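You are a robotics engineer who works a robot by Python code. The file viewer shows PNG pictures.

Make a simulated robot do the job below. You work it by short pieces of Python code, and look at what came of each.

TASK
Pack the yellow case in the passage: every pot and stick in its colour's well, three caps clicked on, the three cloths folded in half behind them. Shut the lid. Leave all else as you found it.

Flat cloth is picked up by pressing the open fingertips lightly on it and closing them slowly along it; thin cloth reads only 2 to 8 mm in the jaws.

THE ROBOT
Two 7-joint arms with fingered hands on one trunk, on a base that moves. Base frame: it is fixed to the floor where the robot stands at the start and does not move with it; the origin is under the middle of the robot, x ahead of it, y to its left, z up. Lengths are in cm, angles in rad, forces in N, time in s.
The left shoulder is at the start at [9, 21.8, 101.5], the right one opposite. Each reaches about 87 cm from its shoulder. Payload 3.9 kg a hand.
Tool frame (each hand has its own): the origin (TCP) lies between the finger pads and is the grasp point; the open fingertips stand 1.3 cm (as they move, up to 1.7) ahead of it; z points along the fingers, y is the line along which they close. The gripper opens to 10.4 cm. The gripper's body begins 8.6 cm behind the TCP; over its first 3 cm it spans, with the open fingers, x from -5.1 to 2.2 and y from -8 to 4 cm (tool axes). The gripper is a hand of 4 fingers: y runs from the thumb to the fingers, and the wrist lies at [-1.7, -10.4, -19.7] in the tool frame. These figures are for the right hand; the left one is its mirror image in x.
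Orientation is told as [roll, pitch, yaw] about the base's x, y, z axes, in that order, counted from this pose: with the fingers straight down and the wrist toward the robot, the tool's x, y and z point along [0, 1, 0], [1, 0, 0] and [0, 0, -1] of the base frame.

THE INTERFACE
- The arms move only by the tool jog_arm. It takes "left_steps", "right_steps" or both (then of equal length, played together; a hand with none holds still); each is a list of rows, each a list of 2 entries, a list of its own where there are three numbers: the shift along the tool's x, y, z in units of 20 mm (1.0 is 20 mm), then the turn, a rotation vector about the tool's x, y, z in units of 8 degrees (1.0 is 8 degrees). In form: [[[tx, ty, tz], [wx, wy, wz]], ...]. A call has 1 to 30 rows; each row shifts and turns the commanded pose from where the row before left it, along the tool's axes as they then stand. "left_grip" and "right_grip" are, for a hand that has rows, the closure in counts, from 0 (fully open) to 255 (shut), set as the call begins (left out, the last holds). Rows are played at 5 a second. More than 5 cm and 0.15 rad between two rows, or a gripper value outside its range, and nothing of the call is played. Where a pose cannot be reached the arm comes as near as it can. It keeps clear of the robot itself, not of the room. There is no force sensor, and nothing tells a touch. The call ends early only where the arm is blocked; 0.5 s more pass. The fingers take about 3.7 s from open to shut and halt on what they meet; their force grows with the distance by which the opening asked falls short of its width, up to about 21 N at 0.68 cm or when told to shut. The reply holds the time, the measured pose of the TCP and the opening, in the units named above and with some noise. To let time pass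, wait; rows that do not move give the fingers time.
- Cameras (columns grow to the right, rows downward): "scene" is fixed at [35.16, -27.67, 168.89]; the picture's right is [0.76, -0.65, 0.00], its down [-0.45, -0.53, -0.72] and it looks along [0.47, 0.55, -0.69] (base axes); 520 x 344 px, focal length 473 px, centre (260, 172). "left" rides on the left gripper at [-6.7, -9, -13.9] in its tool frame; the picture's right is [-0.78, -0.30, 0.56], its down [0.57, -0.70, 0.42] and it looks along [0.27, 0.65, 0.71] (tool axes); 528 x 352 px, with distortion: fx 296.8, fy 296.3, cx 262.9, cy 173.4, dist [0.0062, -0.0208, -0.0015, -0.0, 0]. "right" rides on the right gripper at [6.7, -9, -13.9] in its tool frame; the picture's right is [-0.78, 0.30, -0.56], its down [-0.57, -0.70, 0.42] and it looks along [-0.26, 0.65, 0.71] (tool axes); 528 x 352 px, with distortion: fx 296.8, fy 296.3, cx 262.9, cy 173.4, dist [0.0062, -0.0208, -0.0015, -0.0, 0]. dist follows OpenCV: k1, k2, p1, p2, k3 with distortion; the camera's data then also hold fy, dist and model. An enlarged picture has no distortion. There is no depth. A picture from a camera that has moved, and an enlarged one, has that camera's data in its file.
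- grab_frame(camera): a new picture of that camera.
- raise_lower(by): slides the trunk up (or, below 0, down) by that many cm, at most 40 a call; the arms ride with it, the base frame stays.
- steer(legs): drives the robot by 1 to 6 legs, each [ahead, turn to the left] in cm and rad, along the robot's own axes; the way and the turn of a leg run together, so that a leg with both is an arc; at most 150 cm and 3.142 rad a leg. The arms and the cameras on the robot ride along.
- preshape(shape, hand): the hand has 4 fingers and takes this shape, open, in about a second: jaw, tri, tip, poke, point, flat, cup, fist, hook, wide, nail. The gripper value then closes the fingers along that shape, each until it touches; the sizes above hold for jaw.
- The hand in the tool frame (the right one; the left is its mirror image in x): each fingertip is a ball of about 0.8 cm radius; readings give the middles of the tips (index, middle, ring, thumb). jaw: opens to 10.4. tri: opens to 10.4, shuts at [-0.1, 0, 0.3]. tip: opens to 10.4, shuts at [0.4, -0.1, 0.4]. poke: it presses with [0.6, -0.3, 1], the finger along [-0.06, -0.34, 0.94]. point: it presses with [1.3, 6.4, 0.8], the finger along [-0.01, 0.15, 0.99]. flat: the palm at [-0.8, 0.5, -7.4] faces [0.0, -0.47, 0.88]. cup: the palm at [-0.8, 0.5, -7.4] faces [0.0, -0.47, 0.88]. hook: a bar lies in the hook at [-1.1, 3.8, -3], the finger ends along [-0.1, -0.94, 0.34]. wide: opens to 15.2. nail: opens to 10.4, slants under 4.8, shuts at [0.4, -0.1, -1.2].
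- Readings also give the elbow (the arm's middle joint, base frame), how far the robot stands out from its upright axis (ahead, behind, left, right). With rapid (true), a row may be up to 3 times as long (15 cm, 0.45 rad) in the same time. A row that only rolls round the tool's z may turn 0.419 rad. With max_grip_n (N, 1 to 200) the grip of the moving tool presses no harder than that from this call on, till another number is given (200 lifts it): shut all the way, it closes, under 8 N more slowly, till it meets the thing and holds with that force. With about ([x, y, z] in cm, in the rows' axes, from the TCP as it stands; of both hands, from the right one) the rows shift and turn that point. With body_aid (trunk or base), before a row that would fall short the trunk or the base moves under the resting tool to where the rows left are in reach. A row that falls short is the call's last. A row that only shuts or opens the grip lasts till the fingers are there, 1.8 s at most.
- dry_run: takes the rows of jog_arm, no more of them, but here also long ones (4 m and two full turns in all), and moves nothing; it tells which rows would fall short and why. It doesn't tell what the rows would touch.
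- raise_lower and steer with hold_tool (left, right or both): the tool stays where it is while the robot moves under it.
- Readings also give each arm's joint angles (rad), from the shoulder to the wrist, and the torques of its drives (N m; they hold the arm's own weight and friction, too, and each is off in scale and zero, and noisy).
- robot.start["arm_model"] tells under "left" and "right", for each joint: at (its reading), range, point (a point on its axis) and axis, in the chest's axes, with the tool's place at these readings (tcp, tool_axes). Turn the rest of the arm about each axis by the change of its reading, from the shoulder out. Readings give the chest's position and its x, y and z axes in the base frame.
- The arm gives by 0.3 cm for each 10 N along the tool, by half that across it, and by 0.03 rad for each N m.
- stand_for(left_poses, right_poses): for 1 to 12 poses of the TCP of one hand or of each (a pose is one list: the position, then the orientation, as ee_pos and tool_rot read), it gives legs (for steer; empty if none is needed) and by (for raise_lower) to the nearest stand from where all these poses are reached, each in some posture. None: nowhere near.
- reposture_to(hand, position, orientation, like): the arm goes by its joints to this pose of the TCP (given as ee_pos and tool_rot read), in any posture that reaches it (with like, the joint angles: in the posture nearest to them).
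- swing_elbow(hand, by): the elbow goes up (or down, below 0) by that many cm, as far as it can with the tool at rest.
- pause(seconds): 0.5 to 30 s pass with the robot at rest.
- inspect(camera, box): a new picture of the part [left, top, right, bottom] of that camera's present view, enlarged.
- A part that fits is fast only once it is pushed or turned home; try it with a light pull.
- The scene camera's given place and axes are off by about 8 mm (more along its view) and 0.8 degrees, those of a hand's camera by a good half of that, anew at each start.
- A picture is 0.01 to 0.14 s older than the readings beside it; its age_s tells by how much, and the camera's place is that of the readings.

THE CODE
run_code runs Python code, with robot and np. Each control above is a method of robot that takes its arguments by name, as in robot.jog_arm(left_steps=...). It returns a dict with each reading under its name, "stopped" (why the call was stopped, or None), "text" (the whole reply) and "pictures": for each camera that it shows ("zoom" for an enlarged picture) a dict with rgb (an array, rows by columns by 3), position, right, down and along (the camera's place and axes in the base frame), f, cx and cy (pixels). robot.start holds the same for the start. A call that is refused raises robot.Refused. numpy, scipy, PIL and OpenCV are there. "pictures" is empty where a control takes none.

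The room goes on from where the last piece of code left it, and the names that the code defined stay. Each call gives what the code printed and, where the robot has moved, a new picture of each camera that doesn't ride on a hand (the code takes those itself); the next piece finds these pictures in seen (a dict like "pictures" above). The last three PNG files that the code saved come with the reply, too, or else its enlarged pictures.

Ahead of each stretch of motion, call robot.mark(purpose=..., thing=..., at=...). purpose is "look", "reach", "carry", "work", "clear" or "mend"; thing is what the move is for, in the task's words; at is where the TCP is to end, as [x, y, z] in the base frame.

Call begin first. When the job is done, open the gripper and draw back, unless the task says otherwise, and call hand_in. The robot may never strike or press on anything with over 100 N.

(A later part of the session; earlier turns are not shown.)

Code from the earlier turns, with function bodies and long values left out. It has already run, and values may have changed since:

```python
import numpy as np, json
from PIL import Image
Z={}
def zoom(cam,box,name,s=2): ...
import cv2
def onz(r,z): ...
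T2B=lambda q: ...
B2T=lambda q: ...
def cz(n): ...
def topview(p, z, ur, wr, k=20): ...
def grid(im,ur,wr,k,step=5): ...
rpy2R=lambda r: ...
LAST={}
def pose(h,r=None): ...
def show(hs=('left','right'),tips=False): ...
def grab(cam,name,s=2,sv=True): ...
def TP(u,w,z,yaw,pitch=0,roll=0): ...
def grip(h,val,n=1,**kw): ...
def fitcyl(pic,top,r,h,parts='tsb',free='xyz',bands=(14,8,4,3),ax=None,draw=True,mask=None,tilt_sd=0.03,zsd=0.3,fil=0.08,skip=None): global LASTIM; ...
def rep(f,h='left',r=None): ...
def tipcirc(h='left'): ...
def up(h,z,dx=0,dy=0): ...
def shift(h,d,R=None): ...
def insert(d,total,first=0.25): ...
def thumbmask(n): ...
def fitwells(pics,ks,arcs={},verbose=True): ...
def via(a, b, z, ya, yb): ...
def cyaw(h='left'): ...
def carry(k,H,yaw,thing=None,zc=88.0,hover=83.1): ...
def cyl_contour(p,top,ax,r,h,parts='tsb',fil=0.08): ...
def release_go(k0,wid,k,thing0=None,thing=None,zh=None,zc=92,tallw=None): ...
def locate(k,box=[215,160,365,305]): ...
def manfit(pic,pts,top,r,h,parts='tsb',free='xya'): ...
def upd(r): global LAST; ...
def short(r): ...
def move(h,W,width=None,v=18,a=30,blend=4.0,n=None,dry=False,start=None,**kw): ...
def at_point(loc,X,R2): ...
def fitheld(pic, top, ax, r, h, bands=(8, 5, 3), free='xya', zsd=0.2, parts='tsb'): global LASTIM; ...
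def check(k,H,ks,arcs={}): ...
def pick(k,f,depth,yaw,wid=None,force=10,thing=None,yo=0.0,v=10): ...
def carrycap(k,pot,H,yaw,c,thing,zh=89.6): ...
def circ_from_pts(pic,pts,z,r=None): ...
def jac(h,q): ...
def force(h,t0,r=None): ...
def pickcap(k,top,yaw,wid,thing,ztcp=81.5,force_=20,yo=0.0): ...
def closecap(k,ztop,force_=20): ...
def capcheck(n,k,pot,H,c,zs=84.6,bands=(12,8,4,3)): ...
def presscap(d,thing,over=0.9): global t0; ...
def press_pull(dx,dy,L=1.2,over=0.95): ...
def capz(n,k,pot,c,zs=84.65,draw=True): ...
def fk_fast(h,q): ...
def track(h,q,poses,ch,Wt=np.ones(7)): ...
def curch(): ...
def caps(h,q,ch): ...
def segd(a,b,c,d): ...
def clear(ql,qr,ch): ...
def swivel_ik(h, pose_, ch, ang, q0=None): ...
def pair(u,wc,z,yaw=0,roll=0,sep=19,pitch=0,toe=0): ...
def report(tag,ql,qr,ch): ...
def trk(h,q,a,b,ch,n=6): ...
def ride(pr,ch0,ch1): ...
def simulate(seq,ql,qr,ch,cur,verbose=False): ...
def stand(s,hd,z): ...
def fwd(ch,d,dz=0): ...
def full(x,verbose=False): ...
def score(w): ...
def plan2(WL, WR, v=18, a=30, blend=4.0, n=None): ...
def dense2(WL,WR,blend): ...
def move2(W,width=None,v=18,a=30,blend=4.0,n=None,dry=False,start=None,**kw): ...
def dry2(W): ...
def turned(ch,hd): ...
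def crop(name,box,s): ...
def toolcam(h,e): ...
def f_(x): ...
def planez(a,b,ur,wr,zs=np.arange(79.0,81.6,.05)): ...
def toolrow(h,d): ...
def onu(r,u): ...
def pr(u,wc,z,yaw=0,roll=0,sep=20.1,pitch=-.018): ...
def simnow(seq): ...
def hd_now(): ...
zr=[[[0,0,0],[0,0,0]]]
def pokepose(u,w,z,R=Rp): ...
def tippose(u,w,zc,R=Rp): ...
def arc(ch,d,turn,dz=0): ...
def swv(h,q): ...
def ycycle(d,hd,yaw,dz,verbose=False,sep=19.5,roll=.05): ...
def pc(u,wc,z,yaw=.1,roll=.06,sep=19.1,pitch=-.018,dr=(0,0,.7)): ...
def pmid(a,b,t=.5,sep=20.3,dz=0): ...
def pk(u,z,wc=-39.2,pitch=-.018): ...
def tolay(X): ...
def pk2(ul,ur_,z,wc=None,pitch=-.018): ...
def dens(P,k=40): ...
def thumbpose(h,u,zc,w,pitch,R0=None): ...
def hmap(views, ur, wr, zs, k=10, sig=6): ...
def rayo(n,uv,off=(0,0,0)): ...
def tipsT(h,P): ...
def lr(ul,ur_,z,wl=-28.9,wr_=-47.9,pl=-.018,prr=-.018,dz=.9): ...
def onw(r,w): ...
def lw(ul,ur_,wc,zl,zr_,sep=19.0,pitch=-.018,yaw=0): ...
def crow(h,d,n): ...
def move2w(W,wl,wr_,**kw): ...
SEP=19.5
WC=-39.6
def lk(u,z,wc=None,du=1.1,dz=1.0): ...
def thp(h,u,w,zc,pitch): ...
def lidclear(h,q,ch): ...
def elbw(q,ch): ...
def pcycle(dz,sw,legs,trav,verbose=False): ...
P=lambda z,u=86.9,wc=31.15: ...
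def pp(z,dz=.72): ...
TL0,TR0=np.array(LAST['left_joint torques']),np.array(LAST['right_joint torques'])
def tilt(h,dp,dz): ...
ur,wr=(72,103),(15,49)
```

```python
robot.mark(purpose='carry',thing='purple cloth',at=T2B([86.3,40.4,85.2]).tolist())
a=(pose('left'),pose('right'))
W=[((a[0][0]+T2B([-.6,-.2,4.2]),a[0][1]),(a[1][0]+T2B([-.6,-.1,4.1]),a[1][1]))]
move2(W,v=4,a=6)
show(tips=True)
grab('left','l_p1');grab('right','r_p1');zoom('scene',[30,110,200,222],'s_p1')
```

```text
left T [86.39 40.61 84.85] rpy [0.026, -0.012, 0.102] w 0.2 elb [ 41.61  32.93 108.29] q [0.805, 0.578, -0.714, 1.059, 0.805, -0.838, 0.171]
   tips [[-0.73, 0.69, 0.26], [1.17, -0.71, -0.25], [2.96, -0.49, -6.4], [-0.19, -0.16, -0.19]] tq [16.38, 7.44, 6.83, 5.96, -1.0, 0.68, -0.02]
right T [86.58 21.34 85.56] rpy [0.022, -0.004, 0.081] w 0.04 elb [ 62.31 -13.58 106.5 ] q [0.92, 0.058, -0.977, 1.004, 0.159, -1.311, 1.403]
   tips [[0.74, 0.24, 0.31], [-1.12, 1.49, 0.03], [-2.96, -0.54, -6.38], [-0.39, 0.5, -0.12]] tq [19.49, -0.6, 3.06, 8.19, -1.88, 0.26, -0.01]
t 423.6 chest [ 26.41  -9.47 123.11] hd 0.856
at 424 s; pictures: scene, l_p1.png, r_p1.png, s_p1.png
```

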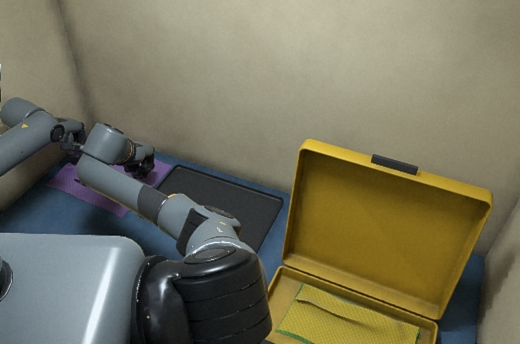

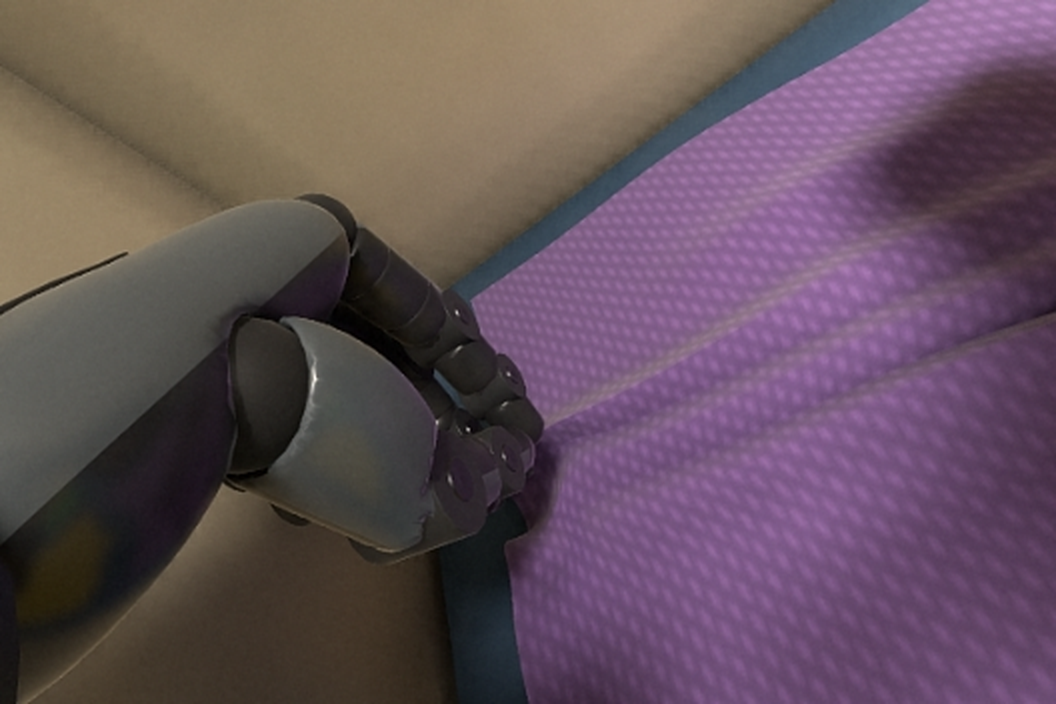

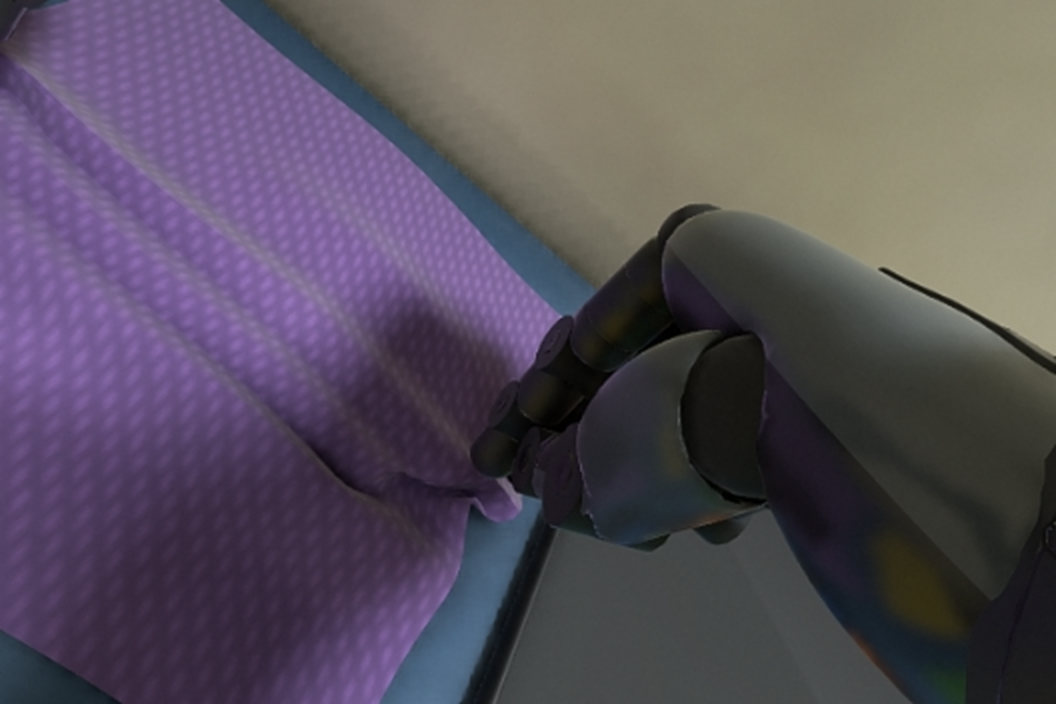

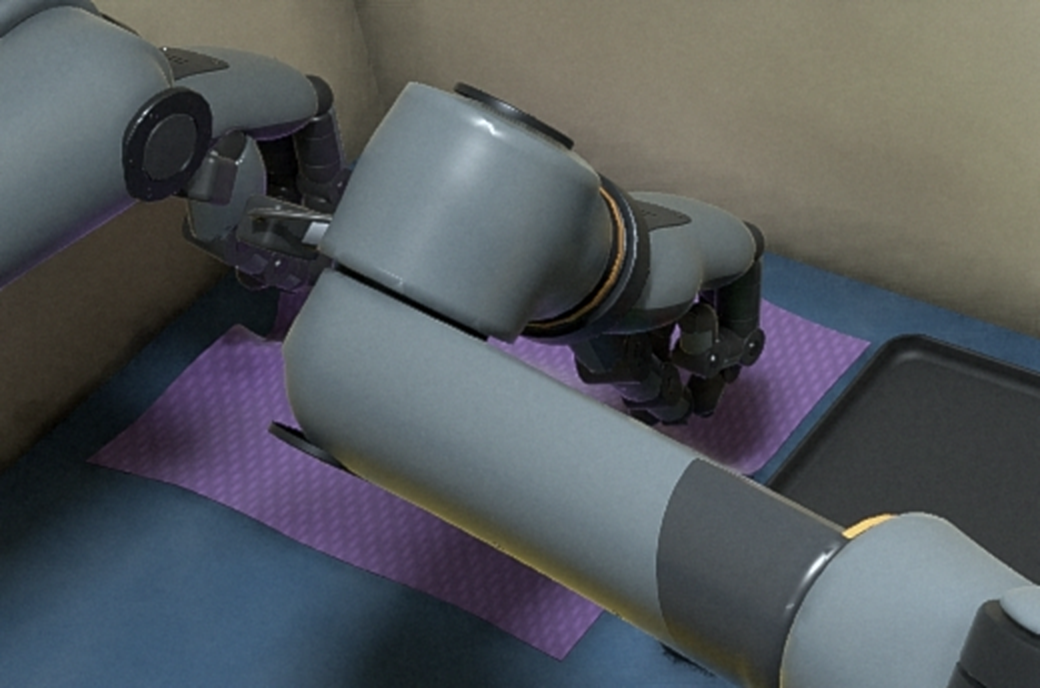

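```python
zoom('left',[200,170,330,300],'l_p1z');zoom('right',[170,190,300,290],'r_p1z');zoom('scene',[55,140,105,180],'s_p1z')
```

```text
at 424 s; pictures: l_p1z.png, r_p1z.png, s_p1z.png
```

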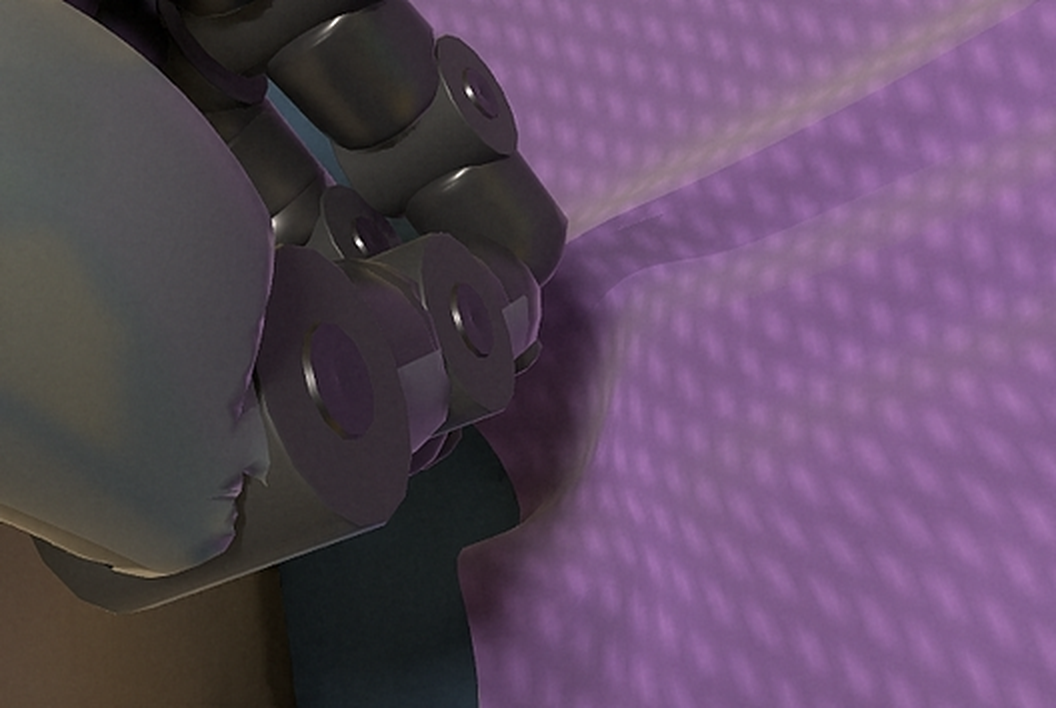

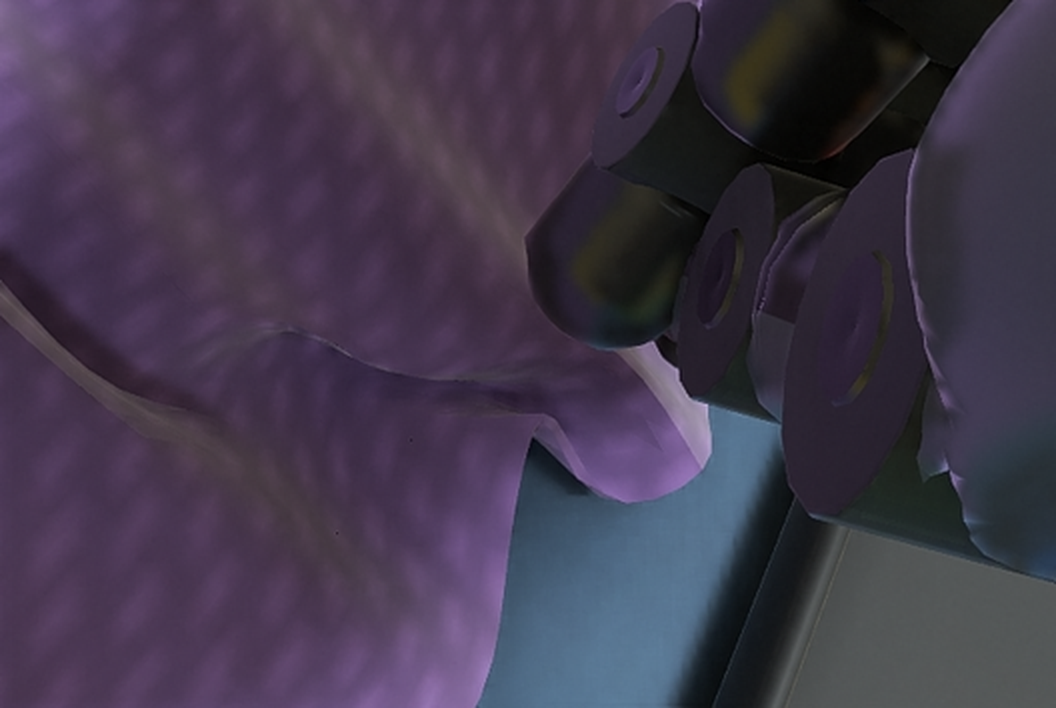

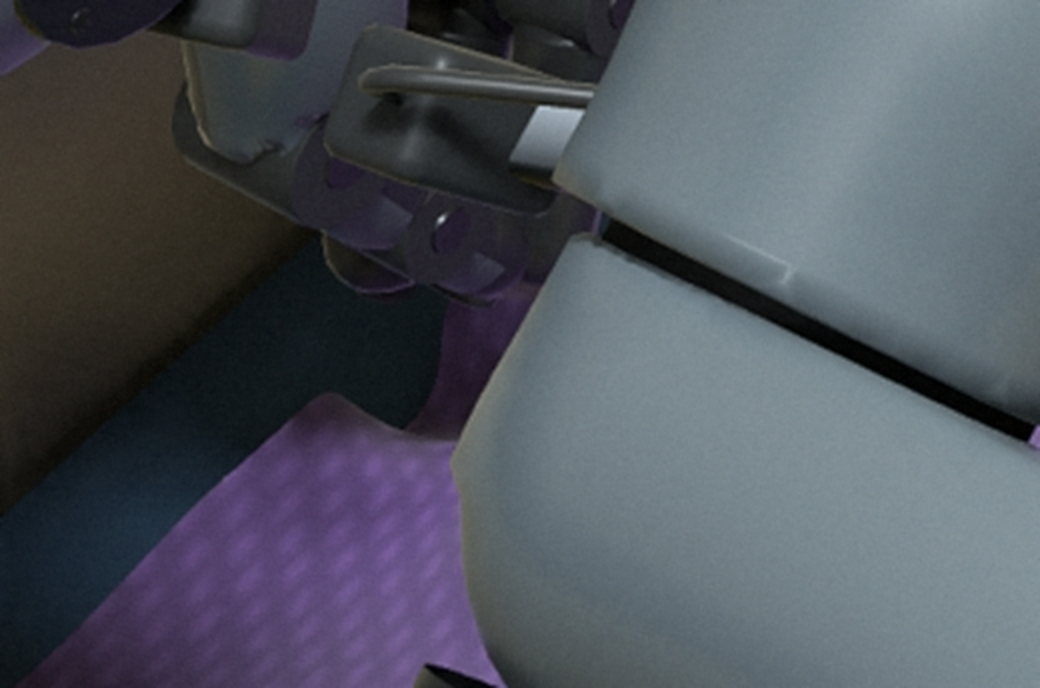

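```python
ur=(70,102);wr=(14,48);k=14
ims=[]
for n,z in(('l_p1',79.8),('r_p1',80.7),('s_p1',79.9)):
    ims.append(grid(topview(cz(n),z,ur,wr,k),ur,wr,k))
Image.fromarray(np.hstack(ims)).save('tv.png')
for n,z,pts in(('r_p1',80.7,[(470,497),(497,521),(520,505),(465,560),(445,597),(380,700),(565,315),(350,490),(400,472),(470,460),(330,300),(215,210)]),('l_p1',79.8,[(470,297),(507,542),(527,530),(527,700),(545,425),(700,357),(900,228)])):
    for p in pts: print(n,p,B2T(onz(rayo(n,p),z)))
```

```text
r_p1 (470, 497) [87.53 20.69 80.7 ]
r_p1 (497, 521) [87.39 19.31 80.7 ]
r_p1 (520, 505) [88.52 18.73 80.7 ]
r_p1 (465, 560) [85.45 19.79 80.7 ]
r_p1 (445, 597) [84.01 19.86 80.7 ]
r_p1 (380, 700) [80.49 20.28 80.7 ]
r_p1 (565, 315) [98.66 20.64 80.7 ]
r_p1 (350, 490) [85.15 24.52 80.7 ]
r_p1 (400, 472) [86.71 23.42 80.7 ]
r_p1 (470, 460) [88.8  21.37 80.7 ]
r_p1 (330, 300) [90.74 29.25 80.7 ]
r_p1 (215, 210) [90.79 34.36 80.7 ]
l_p1 (470, 297) [99.21 43.69 79.8 ]
l_p1 (507, 542) [86.26 44.49 79.8 ]
l_p1 (527, 530) [86.32 43.49 79.8 ]
l_p1 (527, 700) [80.92 44.98 79.8 ]
l_p1 (545, 425) [90.03 41.53 79.8 ]
l_p1 (700, 357) [89.19 34.78 79.8 ]
l_p1 (900, 228) [89.65 27.3  79.8 ]
at 424 s; pictures: tv.png
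```

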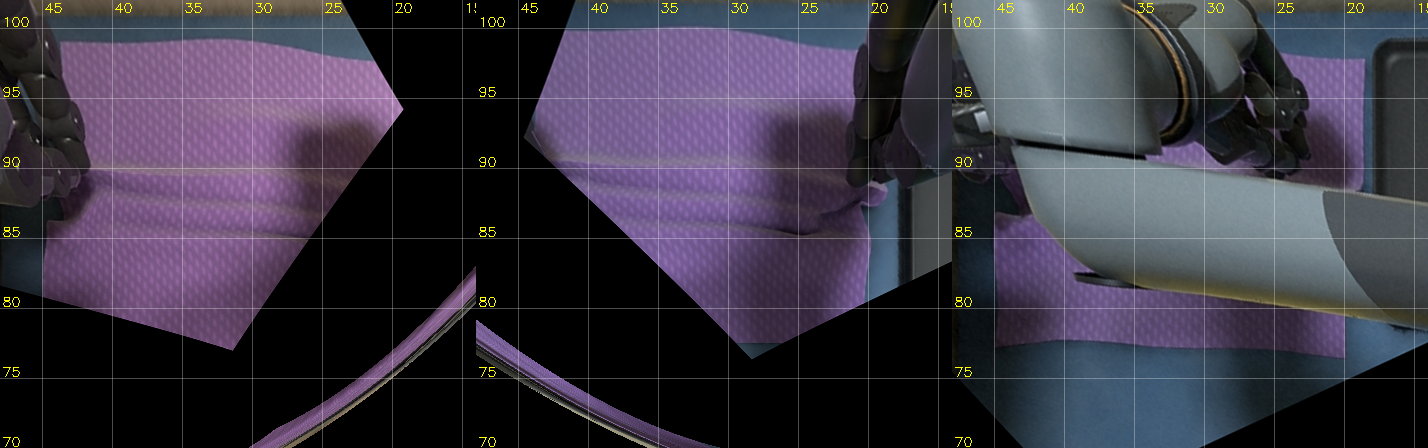

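```python
zoom('right',[0,0,70,70],'r_p1y')
zs=np.arange(79,85,.1)
ur=(78,100);wr=(20,45)
H,S=hmap([('l_p1',(0,0,0)),('r_p1',(.6,0,.9))],ur,wr,zs,k=10,sig=5)
np.set_printoptions(linewidth=220,suppress=True,precision=1)
for w in (42,41,40,38,35,30,26):
    j=int((wr[1]-w)*10); print(w,H[5::10,j],'\n   ',(S[5::10,j]*10).round(0))
print(np.arange(ur[1],ur[0],-1)-.5)
np.set_printoptions(precision=2)
```

```text
42 [80.2 81.  81.8 79.2 79.6 80.4 81.3 82.1 83.  82.4 79.  79.5 80.4 81.3 82.2 83.1 79.7 83.9 84.9 84.9 84.9 84.9] 
    [4. 2. 1. 1. 2. 2. 2. 4. 4. 1. 3. 6. 4. 1. 0. 0. 0. 0. 1. 1. 1. 0.]
41 [79.2 81.2 81.8 82.6 80.3 80.5 80.6 80.7 83.1 79.  79.4 80.4 81.4 82.3 83.1 84.  84.9 79.  84.9 84.9 84.9 84.9] 
    [3. 3. 3. 2. 1. 4. 3. 2. 2. 4. 3. 5. 5. 3. 1. 0. 0. 0. 0. 0. 0. 0.]
40 [79.2 82.  82.5 80.5 80.6 80.7 80.7 80.6 80.6 80.6 80.8 81.2 83.9 84.9 84.6 84.9 82.9 79.3 84.9 84.9 84.9 84.9] 
    [4. 4. 5. 4. 6. 7. 8. 8. 8. 8. 6. 3. 3. 4. 1. 0. 0. 0. 0. 0. 0. 0.]
38 [81.2 79.2 81.9 80.5 80.6 80.5 80.5 80.5 80.5 80.5 83.5 81.4 81.1 82.1 82.3 83.2 84.5 80.7 83.1 84.8 80.  82.1] 
    [ 5.  4.  3.  5.  6.  7.  8.  9.  9. 10.  9.  9.  6.  2.  3.  2.  1.  0.  0.  0.  0.  0.]
35 [79.  79.  82.3 83.  83.6 84.4 83.3 83.3 80.4 80.3 83.3 83.3 81.  81.1 80.9 81.  82.6 79.  79.  79.  79.  79. ] 
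    [5. 4. 5. 6. 7. 8. 9. 9. 9. 9. 9. 9. 9. 9. 8. 4. 1. 2. 1. 0. 0. 0.]
30 [81.3 84.3 80.1 80.1 80.1 80.2 80.4 80.5 80.3 80.2 83.2 80.9 80.7 80.9 80.8 81.1 81.  80.4 80.  79.9 80.1 84.7] 
    [5. 3. 5. 7. 7. 7. 7. 9. 9. 9. 9. 9. 9. 9. 9. 9. 8. 7. 4. 2. 0. 1.]
26 [81.2 81.4 79.8 79.9 79.9 80.  80.2 80.4 80.4 80.1 80.2 80.5 80.5 80.6 79.4 84.9 82.7 84.2 80.3 81.4 79.6 79. ] 
    [6. 4. 5. 7. 7. 7. 6. 8. 9. 9. 8. 9. 7. 2. 2. 4. 2. 1. 0. 0. 0. 0.]
[99.5 98.5 97.5 96.5 95.5 94.5 93.5 92.5 91.5 90.5 89.5 88.5 87.5 86.5 85.5 84.5 83.5 82.5 81.5 80.5 79.5 78.5]
at 424 s; pictures: r_p1y.png
```

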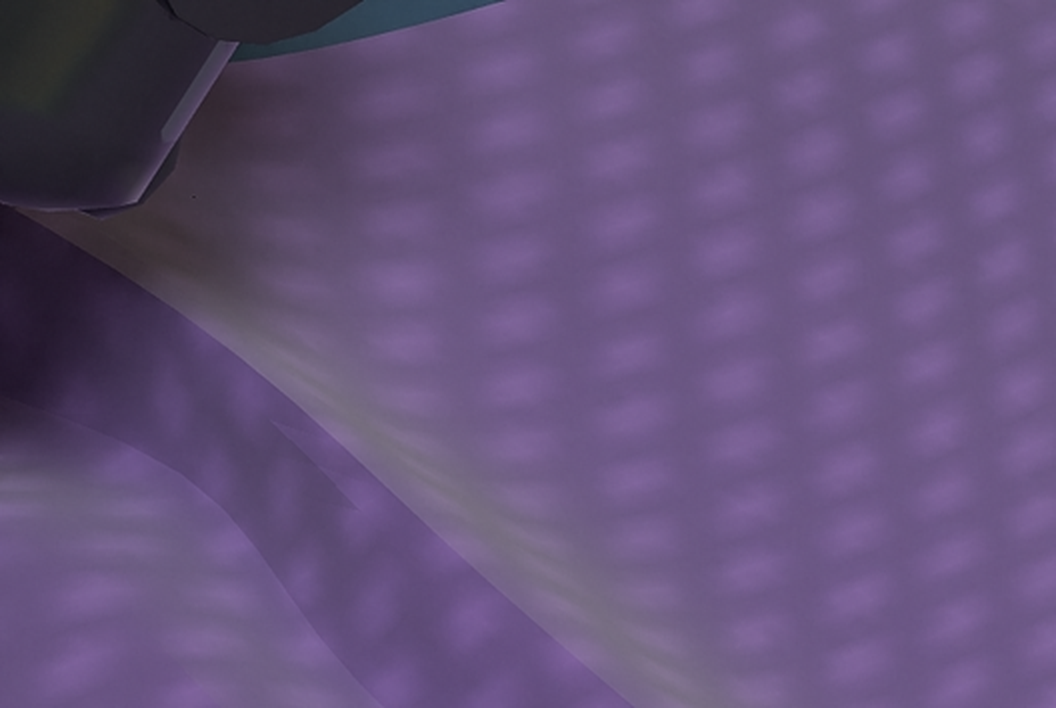

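```python
import linecache
ks=[k for k in linecache.cache if not k.endswith('.py') or 'piece' in k or '<' in k]
print(len(ks),ks[-12:])
print(pc.__code__.co_filename)
```

```text
197 ['code185', 'code186', 'code187', 'code188', 'code189', 'code190', 'code191', 'code192', 'code193', 'code194', 'code195', 'code196']
code123
at 424 s; pictures: none, as the robot has not moved
```

```python
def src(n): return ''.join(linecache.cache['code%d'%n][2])
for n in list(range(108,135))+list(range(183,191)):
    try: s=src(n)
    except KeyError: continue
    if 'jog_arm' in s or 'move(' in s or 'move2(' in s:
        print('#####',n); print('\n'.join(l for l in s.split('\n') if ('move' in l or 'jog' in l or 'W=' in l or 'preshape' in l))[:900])
```

```text
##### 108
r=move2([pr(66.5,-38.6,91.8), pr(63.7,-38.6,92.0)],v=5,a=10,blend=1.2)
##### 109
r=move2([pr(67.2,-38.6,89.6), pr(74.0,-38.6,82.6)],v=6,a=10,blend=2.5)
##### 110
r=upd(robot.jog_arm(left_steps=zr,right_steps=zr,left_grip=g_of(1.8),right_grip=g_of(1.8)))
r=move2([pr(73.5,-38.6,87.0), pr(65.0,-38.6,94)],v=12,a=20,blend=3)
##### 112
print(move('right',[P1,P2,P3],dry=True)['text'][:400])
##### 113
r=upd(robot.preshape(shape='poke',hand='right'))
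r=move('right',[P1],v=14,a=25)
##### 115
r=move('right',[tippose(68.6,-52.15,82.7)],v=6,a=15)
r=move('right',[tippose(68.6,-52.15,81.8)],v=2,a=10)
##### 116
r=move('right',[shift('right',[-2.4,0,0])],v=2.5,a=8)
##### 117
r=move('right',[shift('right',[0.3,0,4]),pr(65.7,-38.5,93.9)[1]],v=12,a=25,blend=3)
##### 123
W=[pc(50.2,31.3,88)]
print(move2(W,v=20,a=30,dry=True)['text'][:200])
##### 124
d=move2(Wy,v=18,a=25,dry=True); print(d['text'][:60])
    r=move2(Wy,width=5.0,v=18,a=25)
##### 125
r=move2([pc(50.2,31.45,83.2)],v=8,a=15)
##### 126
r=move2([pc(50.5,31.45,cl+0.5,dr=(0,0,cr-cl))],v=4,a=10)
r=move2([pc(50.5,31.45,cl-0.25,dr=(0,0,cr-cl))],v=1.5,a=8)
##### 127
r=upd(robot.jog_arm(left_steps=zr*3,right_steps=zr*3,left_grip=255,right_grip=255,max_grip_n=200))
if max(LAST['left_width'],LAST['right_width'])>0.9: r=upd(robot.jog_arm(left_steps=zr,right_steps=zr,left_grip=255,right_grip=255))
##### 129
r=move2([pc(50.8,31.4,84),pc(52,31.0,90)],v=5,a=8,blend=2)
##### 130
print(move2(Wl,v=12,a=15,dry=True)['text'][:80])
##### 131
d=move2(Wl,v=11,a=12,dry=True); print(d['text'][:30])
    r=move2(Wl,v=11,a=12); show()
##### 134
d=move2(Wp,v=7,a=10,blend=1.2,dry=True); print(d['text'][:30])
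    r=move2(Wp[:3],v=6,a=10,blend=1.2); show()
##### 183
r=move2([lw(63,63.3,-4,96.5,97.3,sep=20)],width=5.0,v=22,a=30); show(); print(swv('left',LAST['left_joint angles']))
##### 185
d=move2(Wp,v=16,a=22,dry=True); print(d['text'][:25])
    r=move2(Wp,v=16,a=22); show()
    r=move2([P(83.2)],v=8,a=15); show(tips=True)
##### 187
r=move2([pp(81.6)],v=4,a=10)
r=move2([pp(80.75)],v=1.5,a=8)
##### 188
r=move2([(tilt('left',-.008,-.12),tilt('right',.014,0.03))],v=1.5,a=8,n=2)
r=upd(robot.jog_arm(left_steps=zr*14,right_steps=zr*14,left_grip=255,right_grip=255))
at 424 s; pictures: none, as the robot has not moved
```

```python
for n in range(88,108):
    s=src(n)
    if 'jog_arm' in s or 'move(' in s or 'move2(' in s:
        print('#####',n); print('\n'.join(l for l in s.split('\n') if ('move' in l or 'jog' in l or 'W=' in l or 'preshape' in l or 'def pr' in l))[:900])
A=np.hstack([np.asarray(Z[n]['rgb']) for n in('l_p4','r_p4')]);Bq=np.hstack([np.asarray(Z[n]['rgb']) for n in('l_p5','r_p5')])
Image.fromarray(np.vstack([A,Bq]).astype(np.uint8)).resize((1584,1056)).save('cmp.png')
```

```text
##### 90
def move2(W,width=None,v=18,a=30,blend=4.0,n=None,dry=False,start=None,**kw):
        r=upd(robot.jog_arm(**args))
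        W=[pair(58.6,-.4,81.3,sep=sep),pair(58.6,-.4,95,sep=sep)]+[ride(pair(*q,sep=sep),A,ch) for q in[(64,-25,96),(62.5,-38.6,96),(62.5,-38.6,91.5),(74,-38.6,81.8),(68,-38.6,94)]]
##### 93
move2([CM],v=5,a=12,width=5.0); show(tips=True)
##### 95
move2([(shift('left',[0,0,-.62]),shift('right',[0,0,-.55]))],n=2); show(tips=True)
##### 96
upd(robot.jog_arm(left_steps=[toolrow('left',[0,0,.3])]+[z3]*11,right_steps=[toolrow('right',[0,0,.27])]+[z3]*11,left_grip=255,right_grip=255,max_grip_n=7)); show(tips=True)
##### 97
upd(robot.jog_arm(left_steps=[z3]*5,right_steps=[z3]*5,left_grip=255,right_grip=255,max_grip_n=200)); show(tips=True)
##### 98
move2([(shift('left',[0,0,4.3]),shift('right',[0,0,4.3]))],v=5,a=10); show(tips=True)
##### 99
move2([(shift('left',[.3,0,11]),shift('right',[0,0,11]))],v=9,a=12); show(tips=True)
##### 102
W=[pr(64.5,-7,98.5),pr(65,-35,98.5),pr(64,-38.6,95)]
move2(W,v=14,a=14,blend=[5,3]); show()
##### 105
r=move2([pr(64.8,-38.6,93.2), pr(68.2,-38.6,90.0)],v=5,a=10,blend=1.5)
at 424 s; pictures: cmp.png
```

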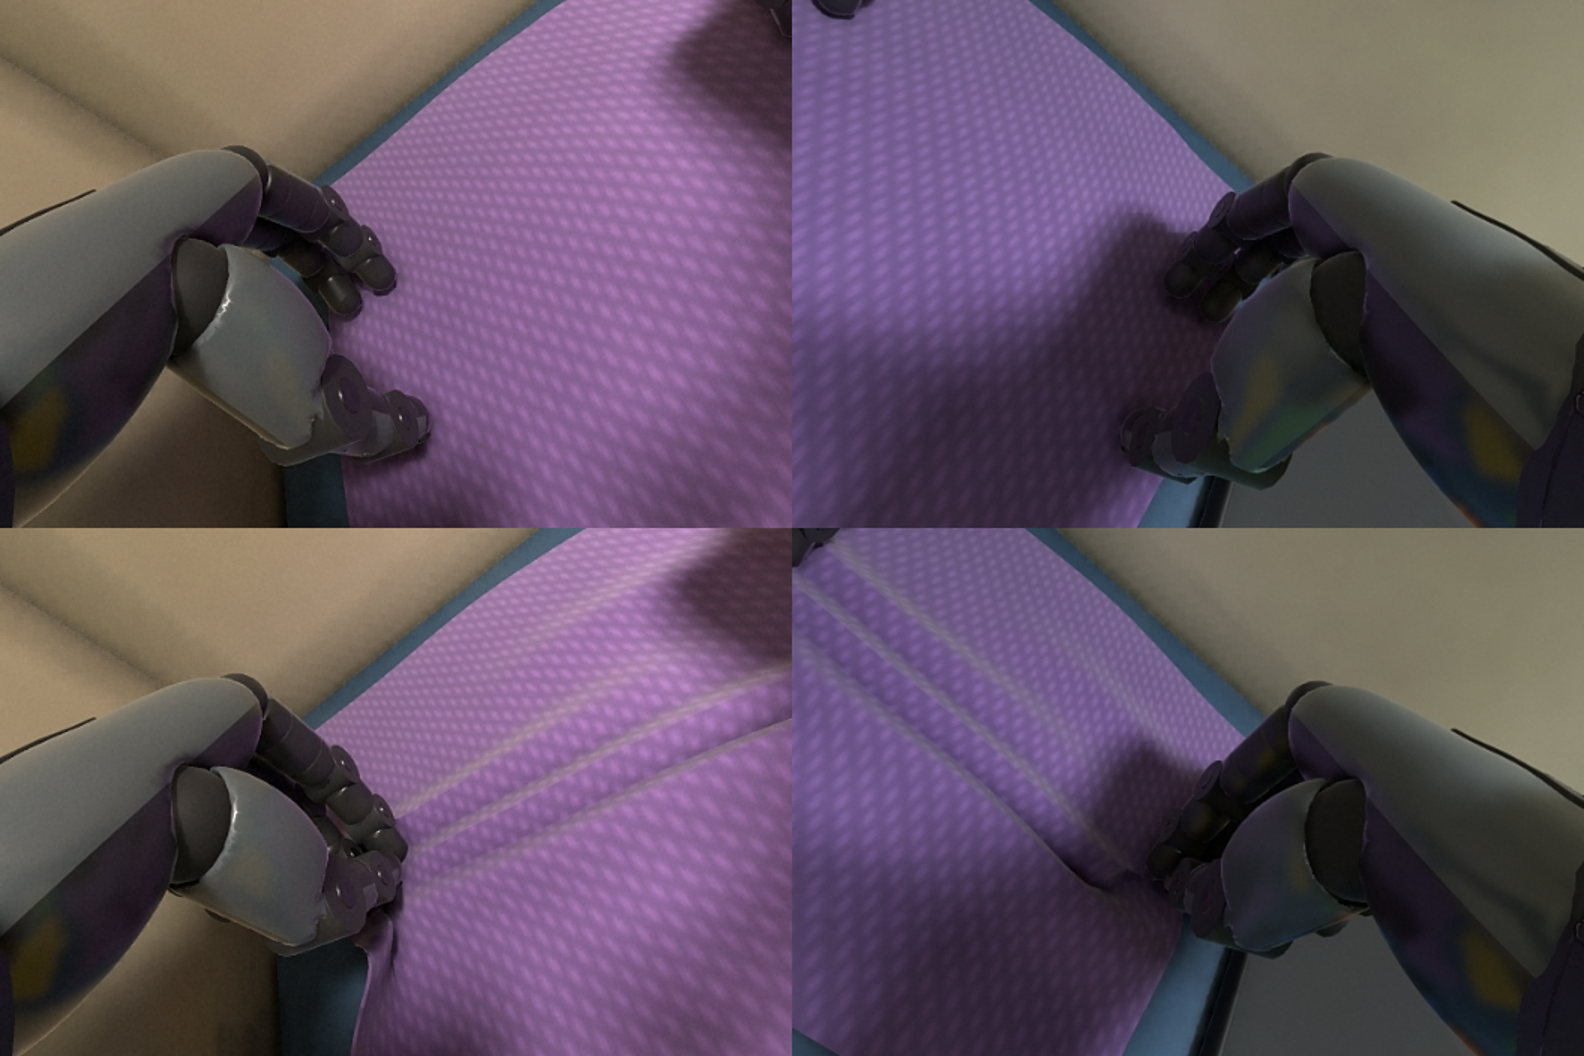

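```python
robot.mark(purpose='mend',thing='purple cloth',at=[float(x) for x in T2B([88.2,31.6,81.2])])
def pq(z,dz=.85,pl=0,pr_=0,rl=.03,rr=.02): return (TP(88.25,40.8,z,.1,pl,rl),TP(88.0,22.4,z+dz,.08,pr_,rr))
simnow([('pre',pq(83.2)),('down',pq(81))])
a=(pose('left'),pose('right'))
r=move2([pq(84.2)],width=2.6,v=3,a=8,n=5); show(tips=True)
r=move2([pq(83.0)],width=5.2,v=3,a=8,n=5); show(tips=True)
for h in('left','right'):
    p,R=pose(h); print(h,[B2T(p+R@LAST[h+'_fingertips'][i]).round(2).tolist() for i in(0,1,3)])
grab('left','l_q1');grab('right','r_q1');grab('scene','s_q1',sv=False)
```

```text
pre      wallL=1.7 wallR=31.3 arms=0.7 low=95.3 bodyL=7.3 bodyR=3.3 jl=0.34 jr=0.31 err=-0.0 
        L [ 0.9   0.48 -0.75  0.84  0.86 -0.78  0.08] [ 45.  31. 109.] R [ 0.98 -0.01 -0.99  0.81  0.2  -1.21  1.4 ] [ 62. -11. 108.] tcp [88. 41. 83.] [88. 22. 84.]
down     wallL=1.7 wallR=31.3 arms=0.7 low=93.1 bodyL=7.0 bodyR=3.0 jl=0.23 jr=0.21 err=-0.0 
        L [ 0.91  0.44 -0.76  0.73  0.89 -0.72  0.04] [ 45.  30. 109.] R [ 0.99 -0.04 -1.02  0.71  0.2  -1.14  1.42] [ 61. -10. 108.] tcp [88. 41. 81.] [88. 22. 82.]
left T [88.27 40.77 84.17] rpy [0.031, -0.001, 0.101] w 2.52 elb [ 44.33  31.23 109.29] q [0.89, 0.501, -0.737, 0.878, 0.846, -0.799, 0.105]
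   tips [[-0.87, 2.05, 0.48], [1.09, 2.11, 0.36], [3.02, -0.71, -5.38], [-0.06, -2.17, 0.29]] tq [17.08, 7.6, 5.84, 6.45, -1.07, 0.68, 0.03]
right T [87.94 22.4  85.03] rpy [0.022, -0.004, 0.081] w 2.48 elb [ 62.02 -11.65 107.82] q [0.979, 0.005, -0.981, 0.852, 0.188, -1.236, 1.395]
   tips [[0.92, 2.13, 0.42], [-1.06, 2.13, 0.38], [-2.98, -0.74, -5.38], [0.01, -2.2, 0.29]] tq [20.35, -1.21, 2.4, 7.76, -1.93, 0.29, 0.06]
t 425.1 chest [ 26.41  -9.47 123.11] hd 0.856
left T [88.21 40.78 83.04] rpy [0.033, -0.003, 0.101] w 4.92 elb [ 44.59  30.81 109.09] q [0.89, 0.482, -0.742, 0.84, 0.85, -0.773, 0.089]
   tips [[-1.03, 3.4, 0.44], [1.07, 3.35, 0.37], [3.02, -0.71, -5.38], [0.05, -3.4, 0.31]] tq [17.05, 7.25, 5.62, 6.24, -1.07, 0.63, 0.02]
right T [88.03 22.46 83.84] rpy [0.02, 0.002, 0.075] w 5.12 elb [ 61.59 -10.99 107.93] q [0.986, -0.019, -0.99, 0.789, 0.194, -1.201, 1.401]
   tips [[1.05, 3.38, 0.48], [-1.15, 3.38, 0.35], [-2.98, -0.74, -5.38], [-0.02, -3.55, 0.28]] tq [20.53, -0.29, 2.4, 8.32, -1.81, 0.22, 0.03]
t 426.5 chest [ 26.4   -9.45 123.11] hd 0.856
left [[91.69, 40.12, 82.58], [91.43, 42.2, 82.72], [84.82, 40.5, 82.72]]
right [[91.32, 23.77, 83.37], [91.48, 21.58, 83.46], [84.49, 22.18, 83.57]]
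at 427 s; pictures: scene, l_q1.png, r_q1.png
```

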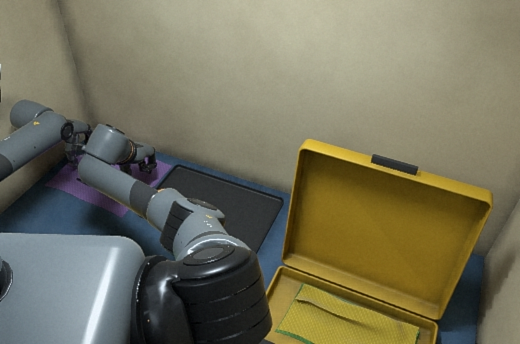

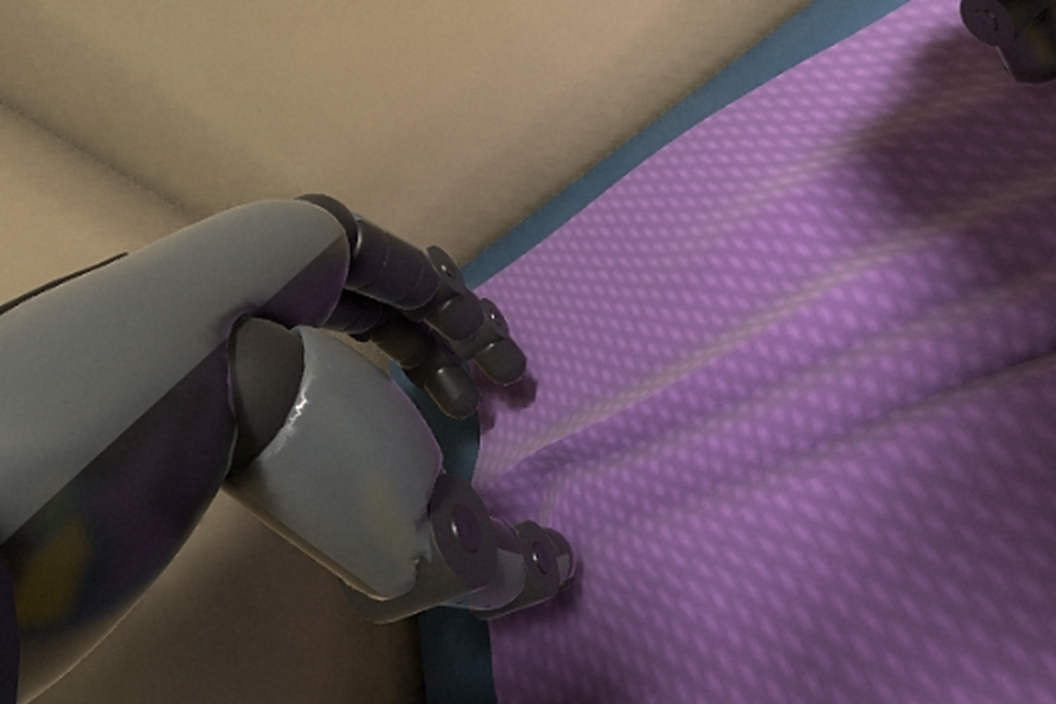

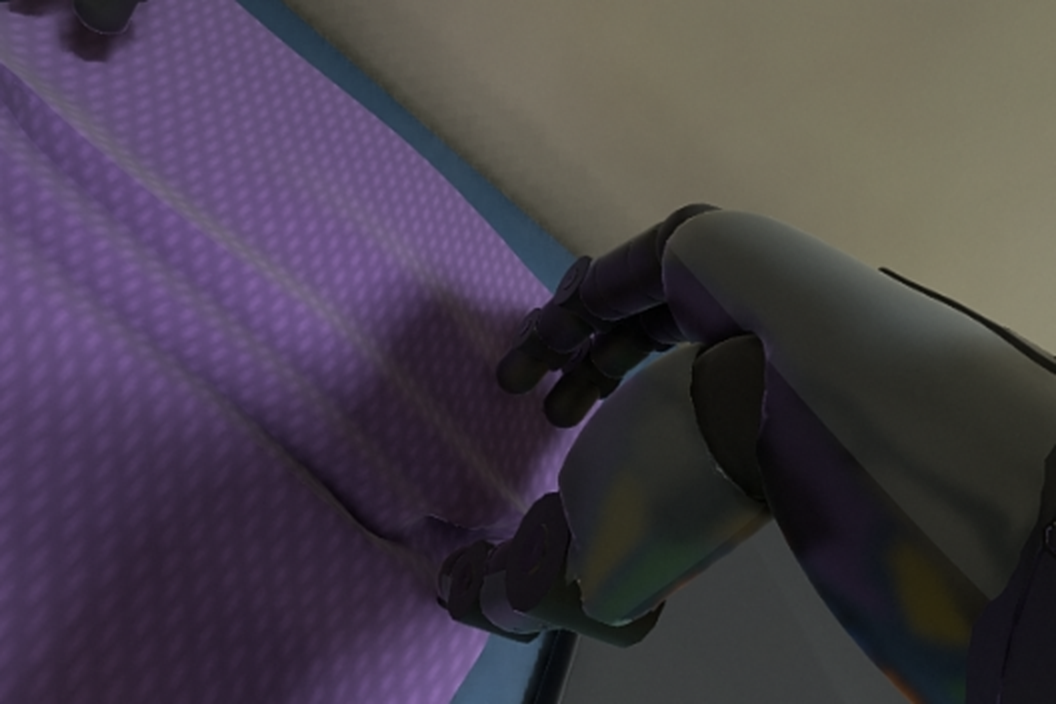

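```python
def tvtips(ns,ur,wr,k=20,name='tv.png'):
    ims=[]
    for n,z,h in ns:
        im=grid(topview(cz(n),z,ur,wr,k),ur,wr,k)
        for hh in (h or ()):
            p,R=pose(hh)
            for i in (0,1,3):
                x=B2T(p+R@LAST[hh+'_fingertips'][i]); cv2.circle(im,(int((wr[1]-x[1])*k),int((ur[1]-x[0])*k)),int(.8*k),(255,0,0),1)
        ims.append(im)
    Image.fromarray(np.hstack(ims)).save(name)
tvtips([('l_q1',80.0,['left']),('r_q1',80.9,['right'])],(76,102),(16,48),22)
print(planez('l_q1','l_p1',(91,98),(30,39)),planez('r_q1','r_p1',(91,98),(25,33)),planez('l_q1','l_p1',(80,85),(34,40)),planez('r_q1','r_p1',(80,85),(22,30)))
```

```text
[(np.float64(80.2), np.float64(0.84))] [(np.float64(81.25), np.float64(0.65)), (np.float64(81.35), np.float64(0.65))] [(np.float64(80.15), np.float64(0.42)), (np.float64(80.9), np.float64(0.37))] [(np.float64(81.5), np.float64(0.25)), (np.float64(80.1), np.float64(0.12)), (np.float64(79.85), np.float64(0.1))]
at 427 s; pictures: tv.png
```

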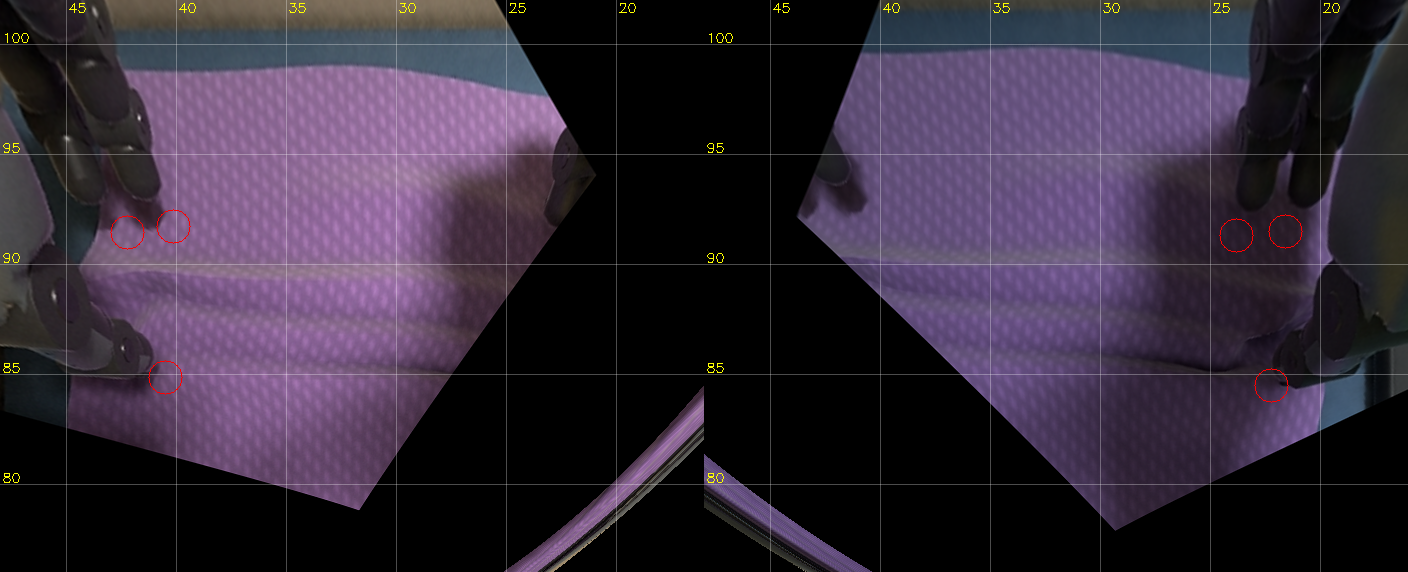

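```python
def pq(zl,zr_,pl=-.003,pr_=-.012): return (TP(88.25,40.5,zl,.1,pl,.015),TP(88.0,22.4,zr_,.08,pr_,.01))
r=move2([pq(81.5,82.35)],v=3,a=8)
TL0,TR0=np.array(LAST['left_joint torques']),np.array(LAST['right_joint torques']); show(tips=True)
r=move2([pq(80.9,81.72)],v=1.5,a=8)
show(tips=True); print(force('left',TL0),force('right',TR0))
for h in('left','right'):
    p,R=pose(h); print(h,[B2T(p+R@LAST[h+'_fingertips'][i]).round(2).tolist() for i in(0,1,3)])
zoom('left',[180,130,340,320],'l_q2z');zoom('right',[190,130,350,320],'r_q2z');grab('left','l_q2',sv=False);grab('right','r_q2',sv=False)
```

```text
left T [88.24 40.49 81.52] rpy [0.012, 0.002, 0.101] w 4.92 elb [ 45.23  29.92 109.13] q [0.904, 0.447, -0.742, 0.763, 0.888, -0.74, 0.045]
   tips [[-1.03, 3.4, 0.44], [1.07, 3.35, 0.37], [3.02, -0.71, -5.38], [0.05, -3.4, 0.31]] tq [17.89, 6.44, 5.04, 5.74, -0.83, 0.76, -0.05]
right T [87.99 22.29 82.35] rpy [0.009, -0.011, 0.08] w 5.14 elb [ 61.74 -10.87 108.09] q [1.005, -0.012, -1.087, 0.754, 0.246, -1.162, 1.449]
   tips [[1.05, 3.38, 0.48], [-1.15, 3.38, 0.35], [-2.98, -0.74, -5.38], [-0.02, -3.55, 0.28]] tq [20.43, -0.13, 2.59, 7.01, -1.74, 0.19, -0.03]
t 428.1 chest [ 26.4   -9.47 123.05] hd 0.856
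left T [88.3 40.5 81.1] rpy [0.016, -0.009, 0.101] w 5.06 elb [ 45.39  29.74 108.89] q [0.904, 0.438, -0.744, 0.744, 0.887, -0.717, 0.037]
   tips [[-1.03, 3.4, 0.44], [1.07, 3.35, 0.37], [3.02, -0.71, -5.38], [0.05, -3.4, 0.31]] tq [15.46, 6.05, 4.08, 5.3, -0.66, 0.41, -0.01]
right T [88.02 22.45 81.93] rpy [0.009, -0.014, 0.081] w 5.16 elb [ 61.38 -10.48 108.2 ] q [1.012, -0.03, -1.094, 0.716, 0.248, -1.14, 1.452]
   tips [[1.05, 3.38, 0.48], [-1.15, 3.38, 0.35], [-2.98, -0.74, -5.38], [-0.02, -3.55, 0.28]] tq [18.31, -1.1, 1.89, 6.05, -1.09, 0.2, 0.02]
t 429.4 chest [ 26.32  -9.53 123.06] hd 0.856
[0.07 0.11 3.35] [ 0.51 -0.68  4.11]
left [[91.79, 39.83, 80.67], [91.53, 41.91, 80.78], [84.92, 40.21, 80.76]]
right [[91.31, 23.78, 81.51], [91.49, 21.59, 81.62], [84.49, 22.15, 81.6]]
at 429 s; pictures: scene, l_q2z.png, r_q2z.png
```

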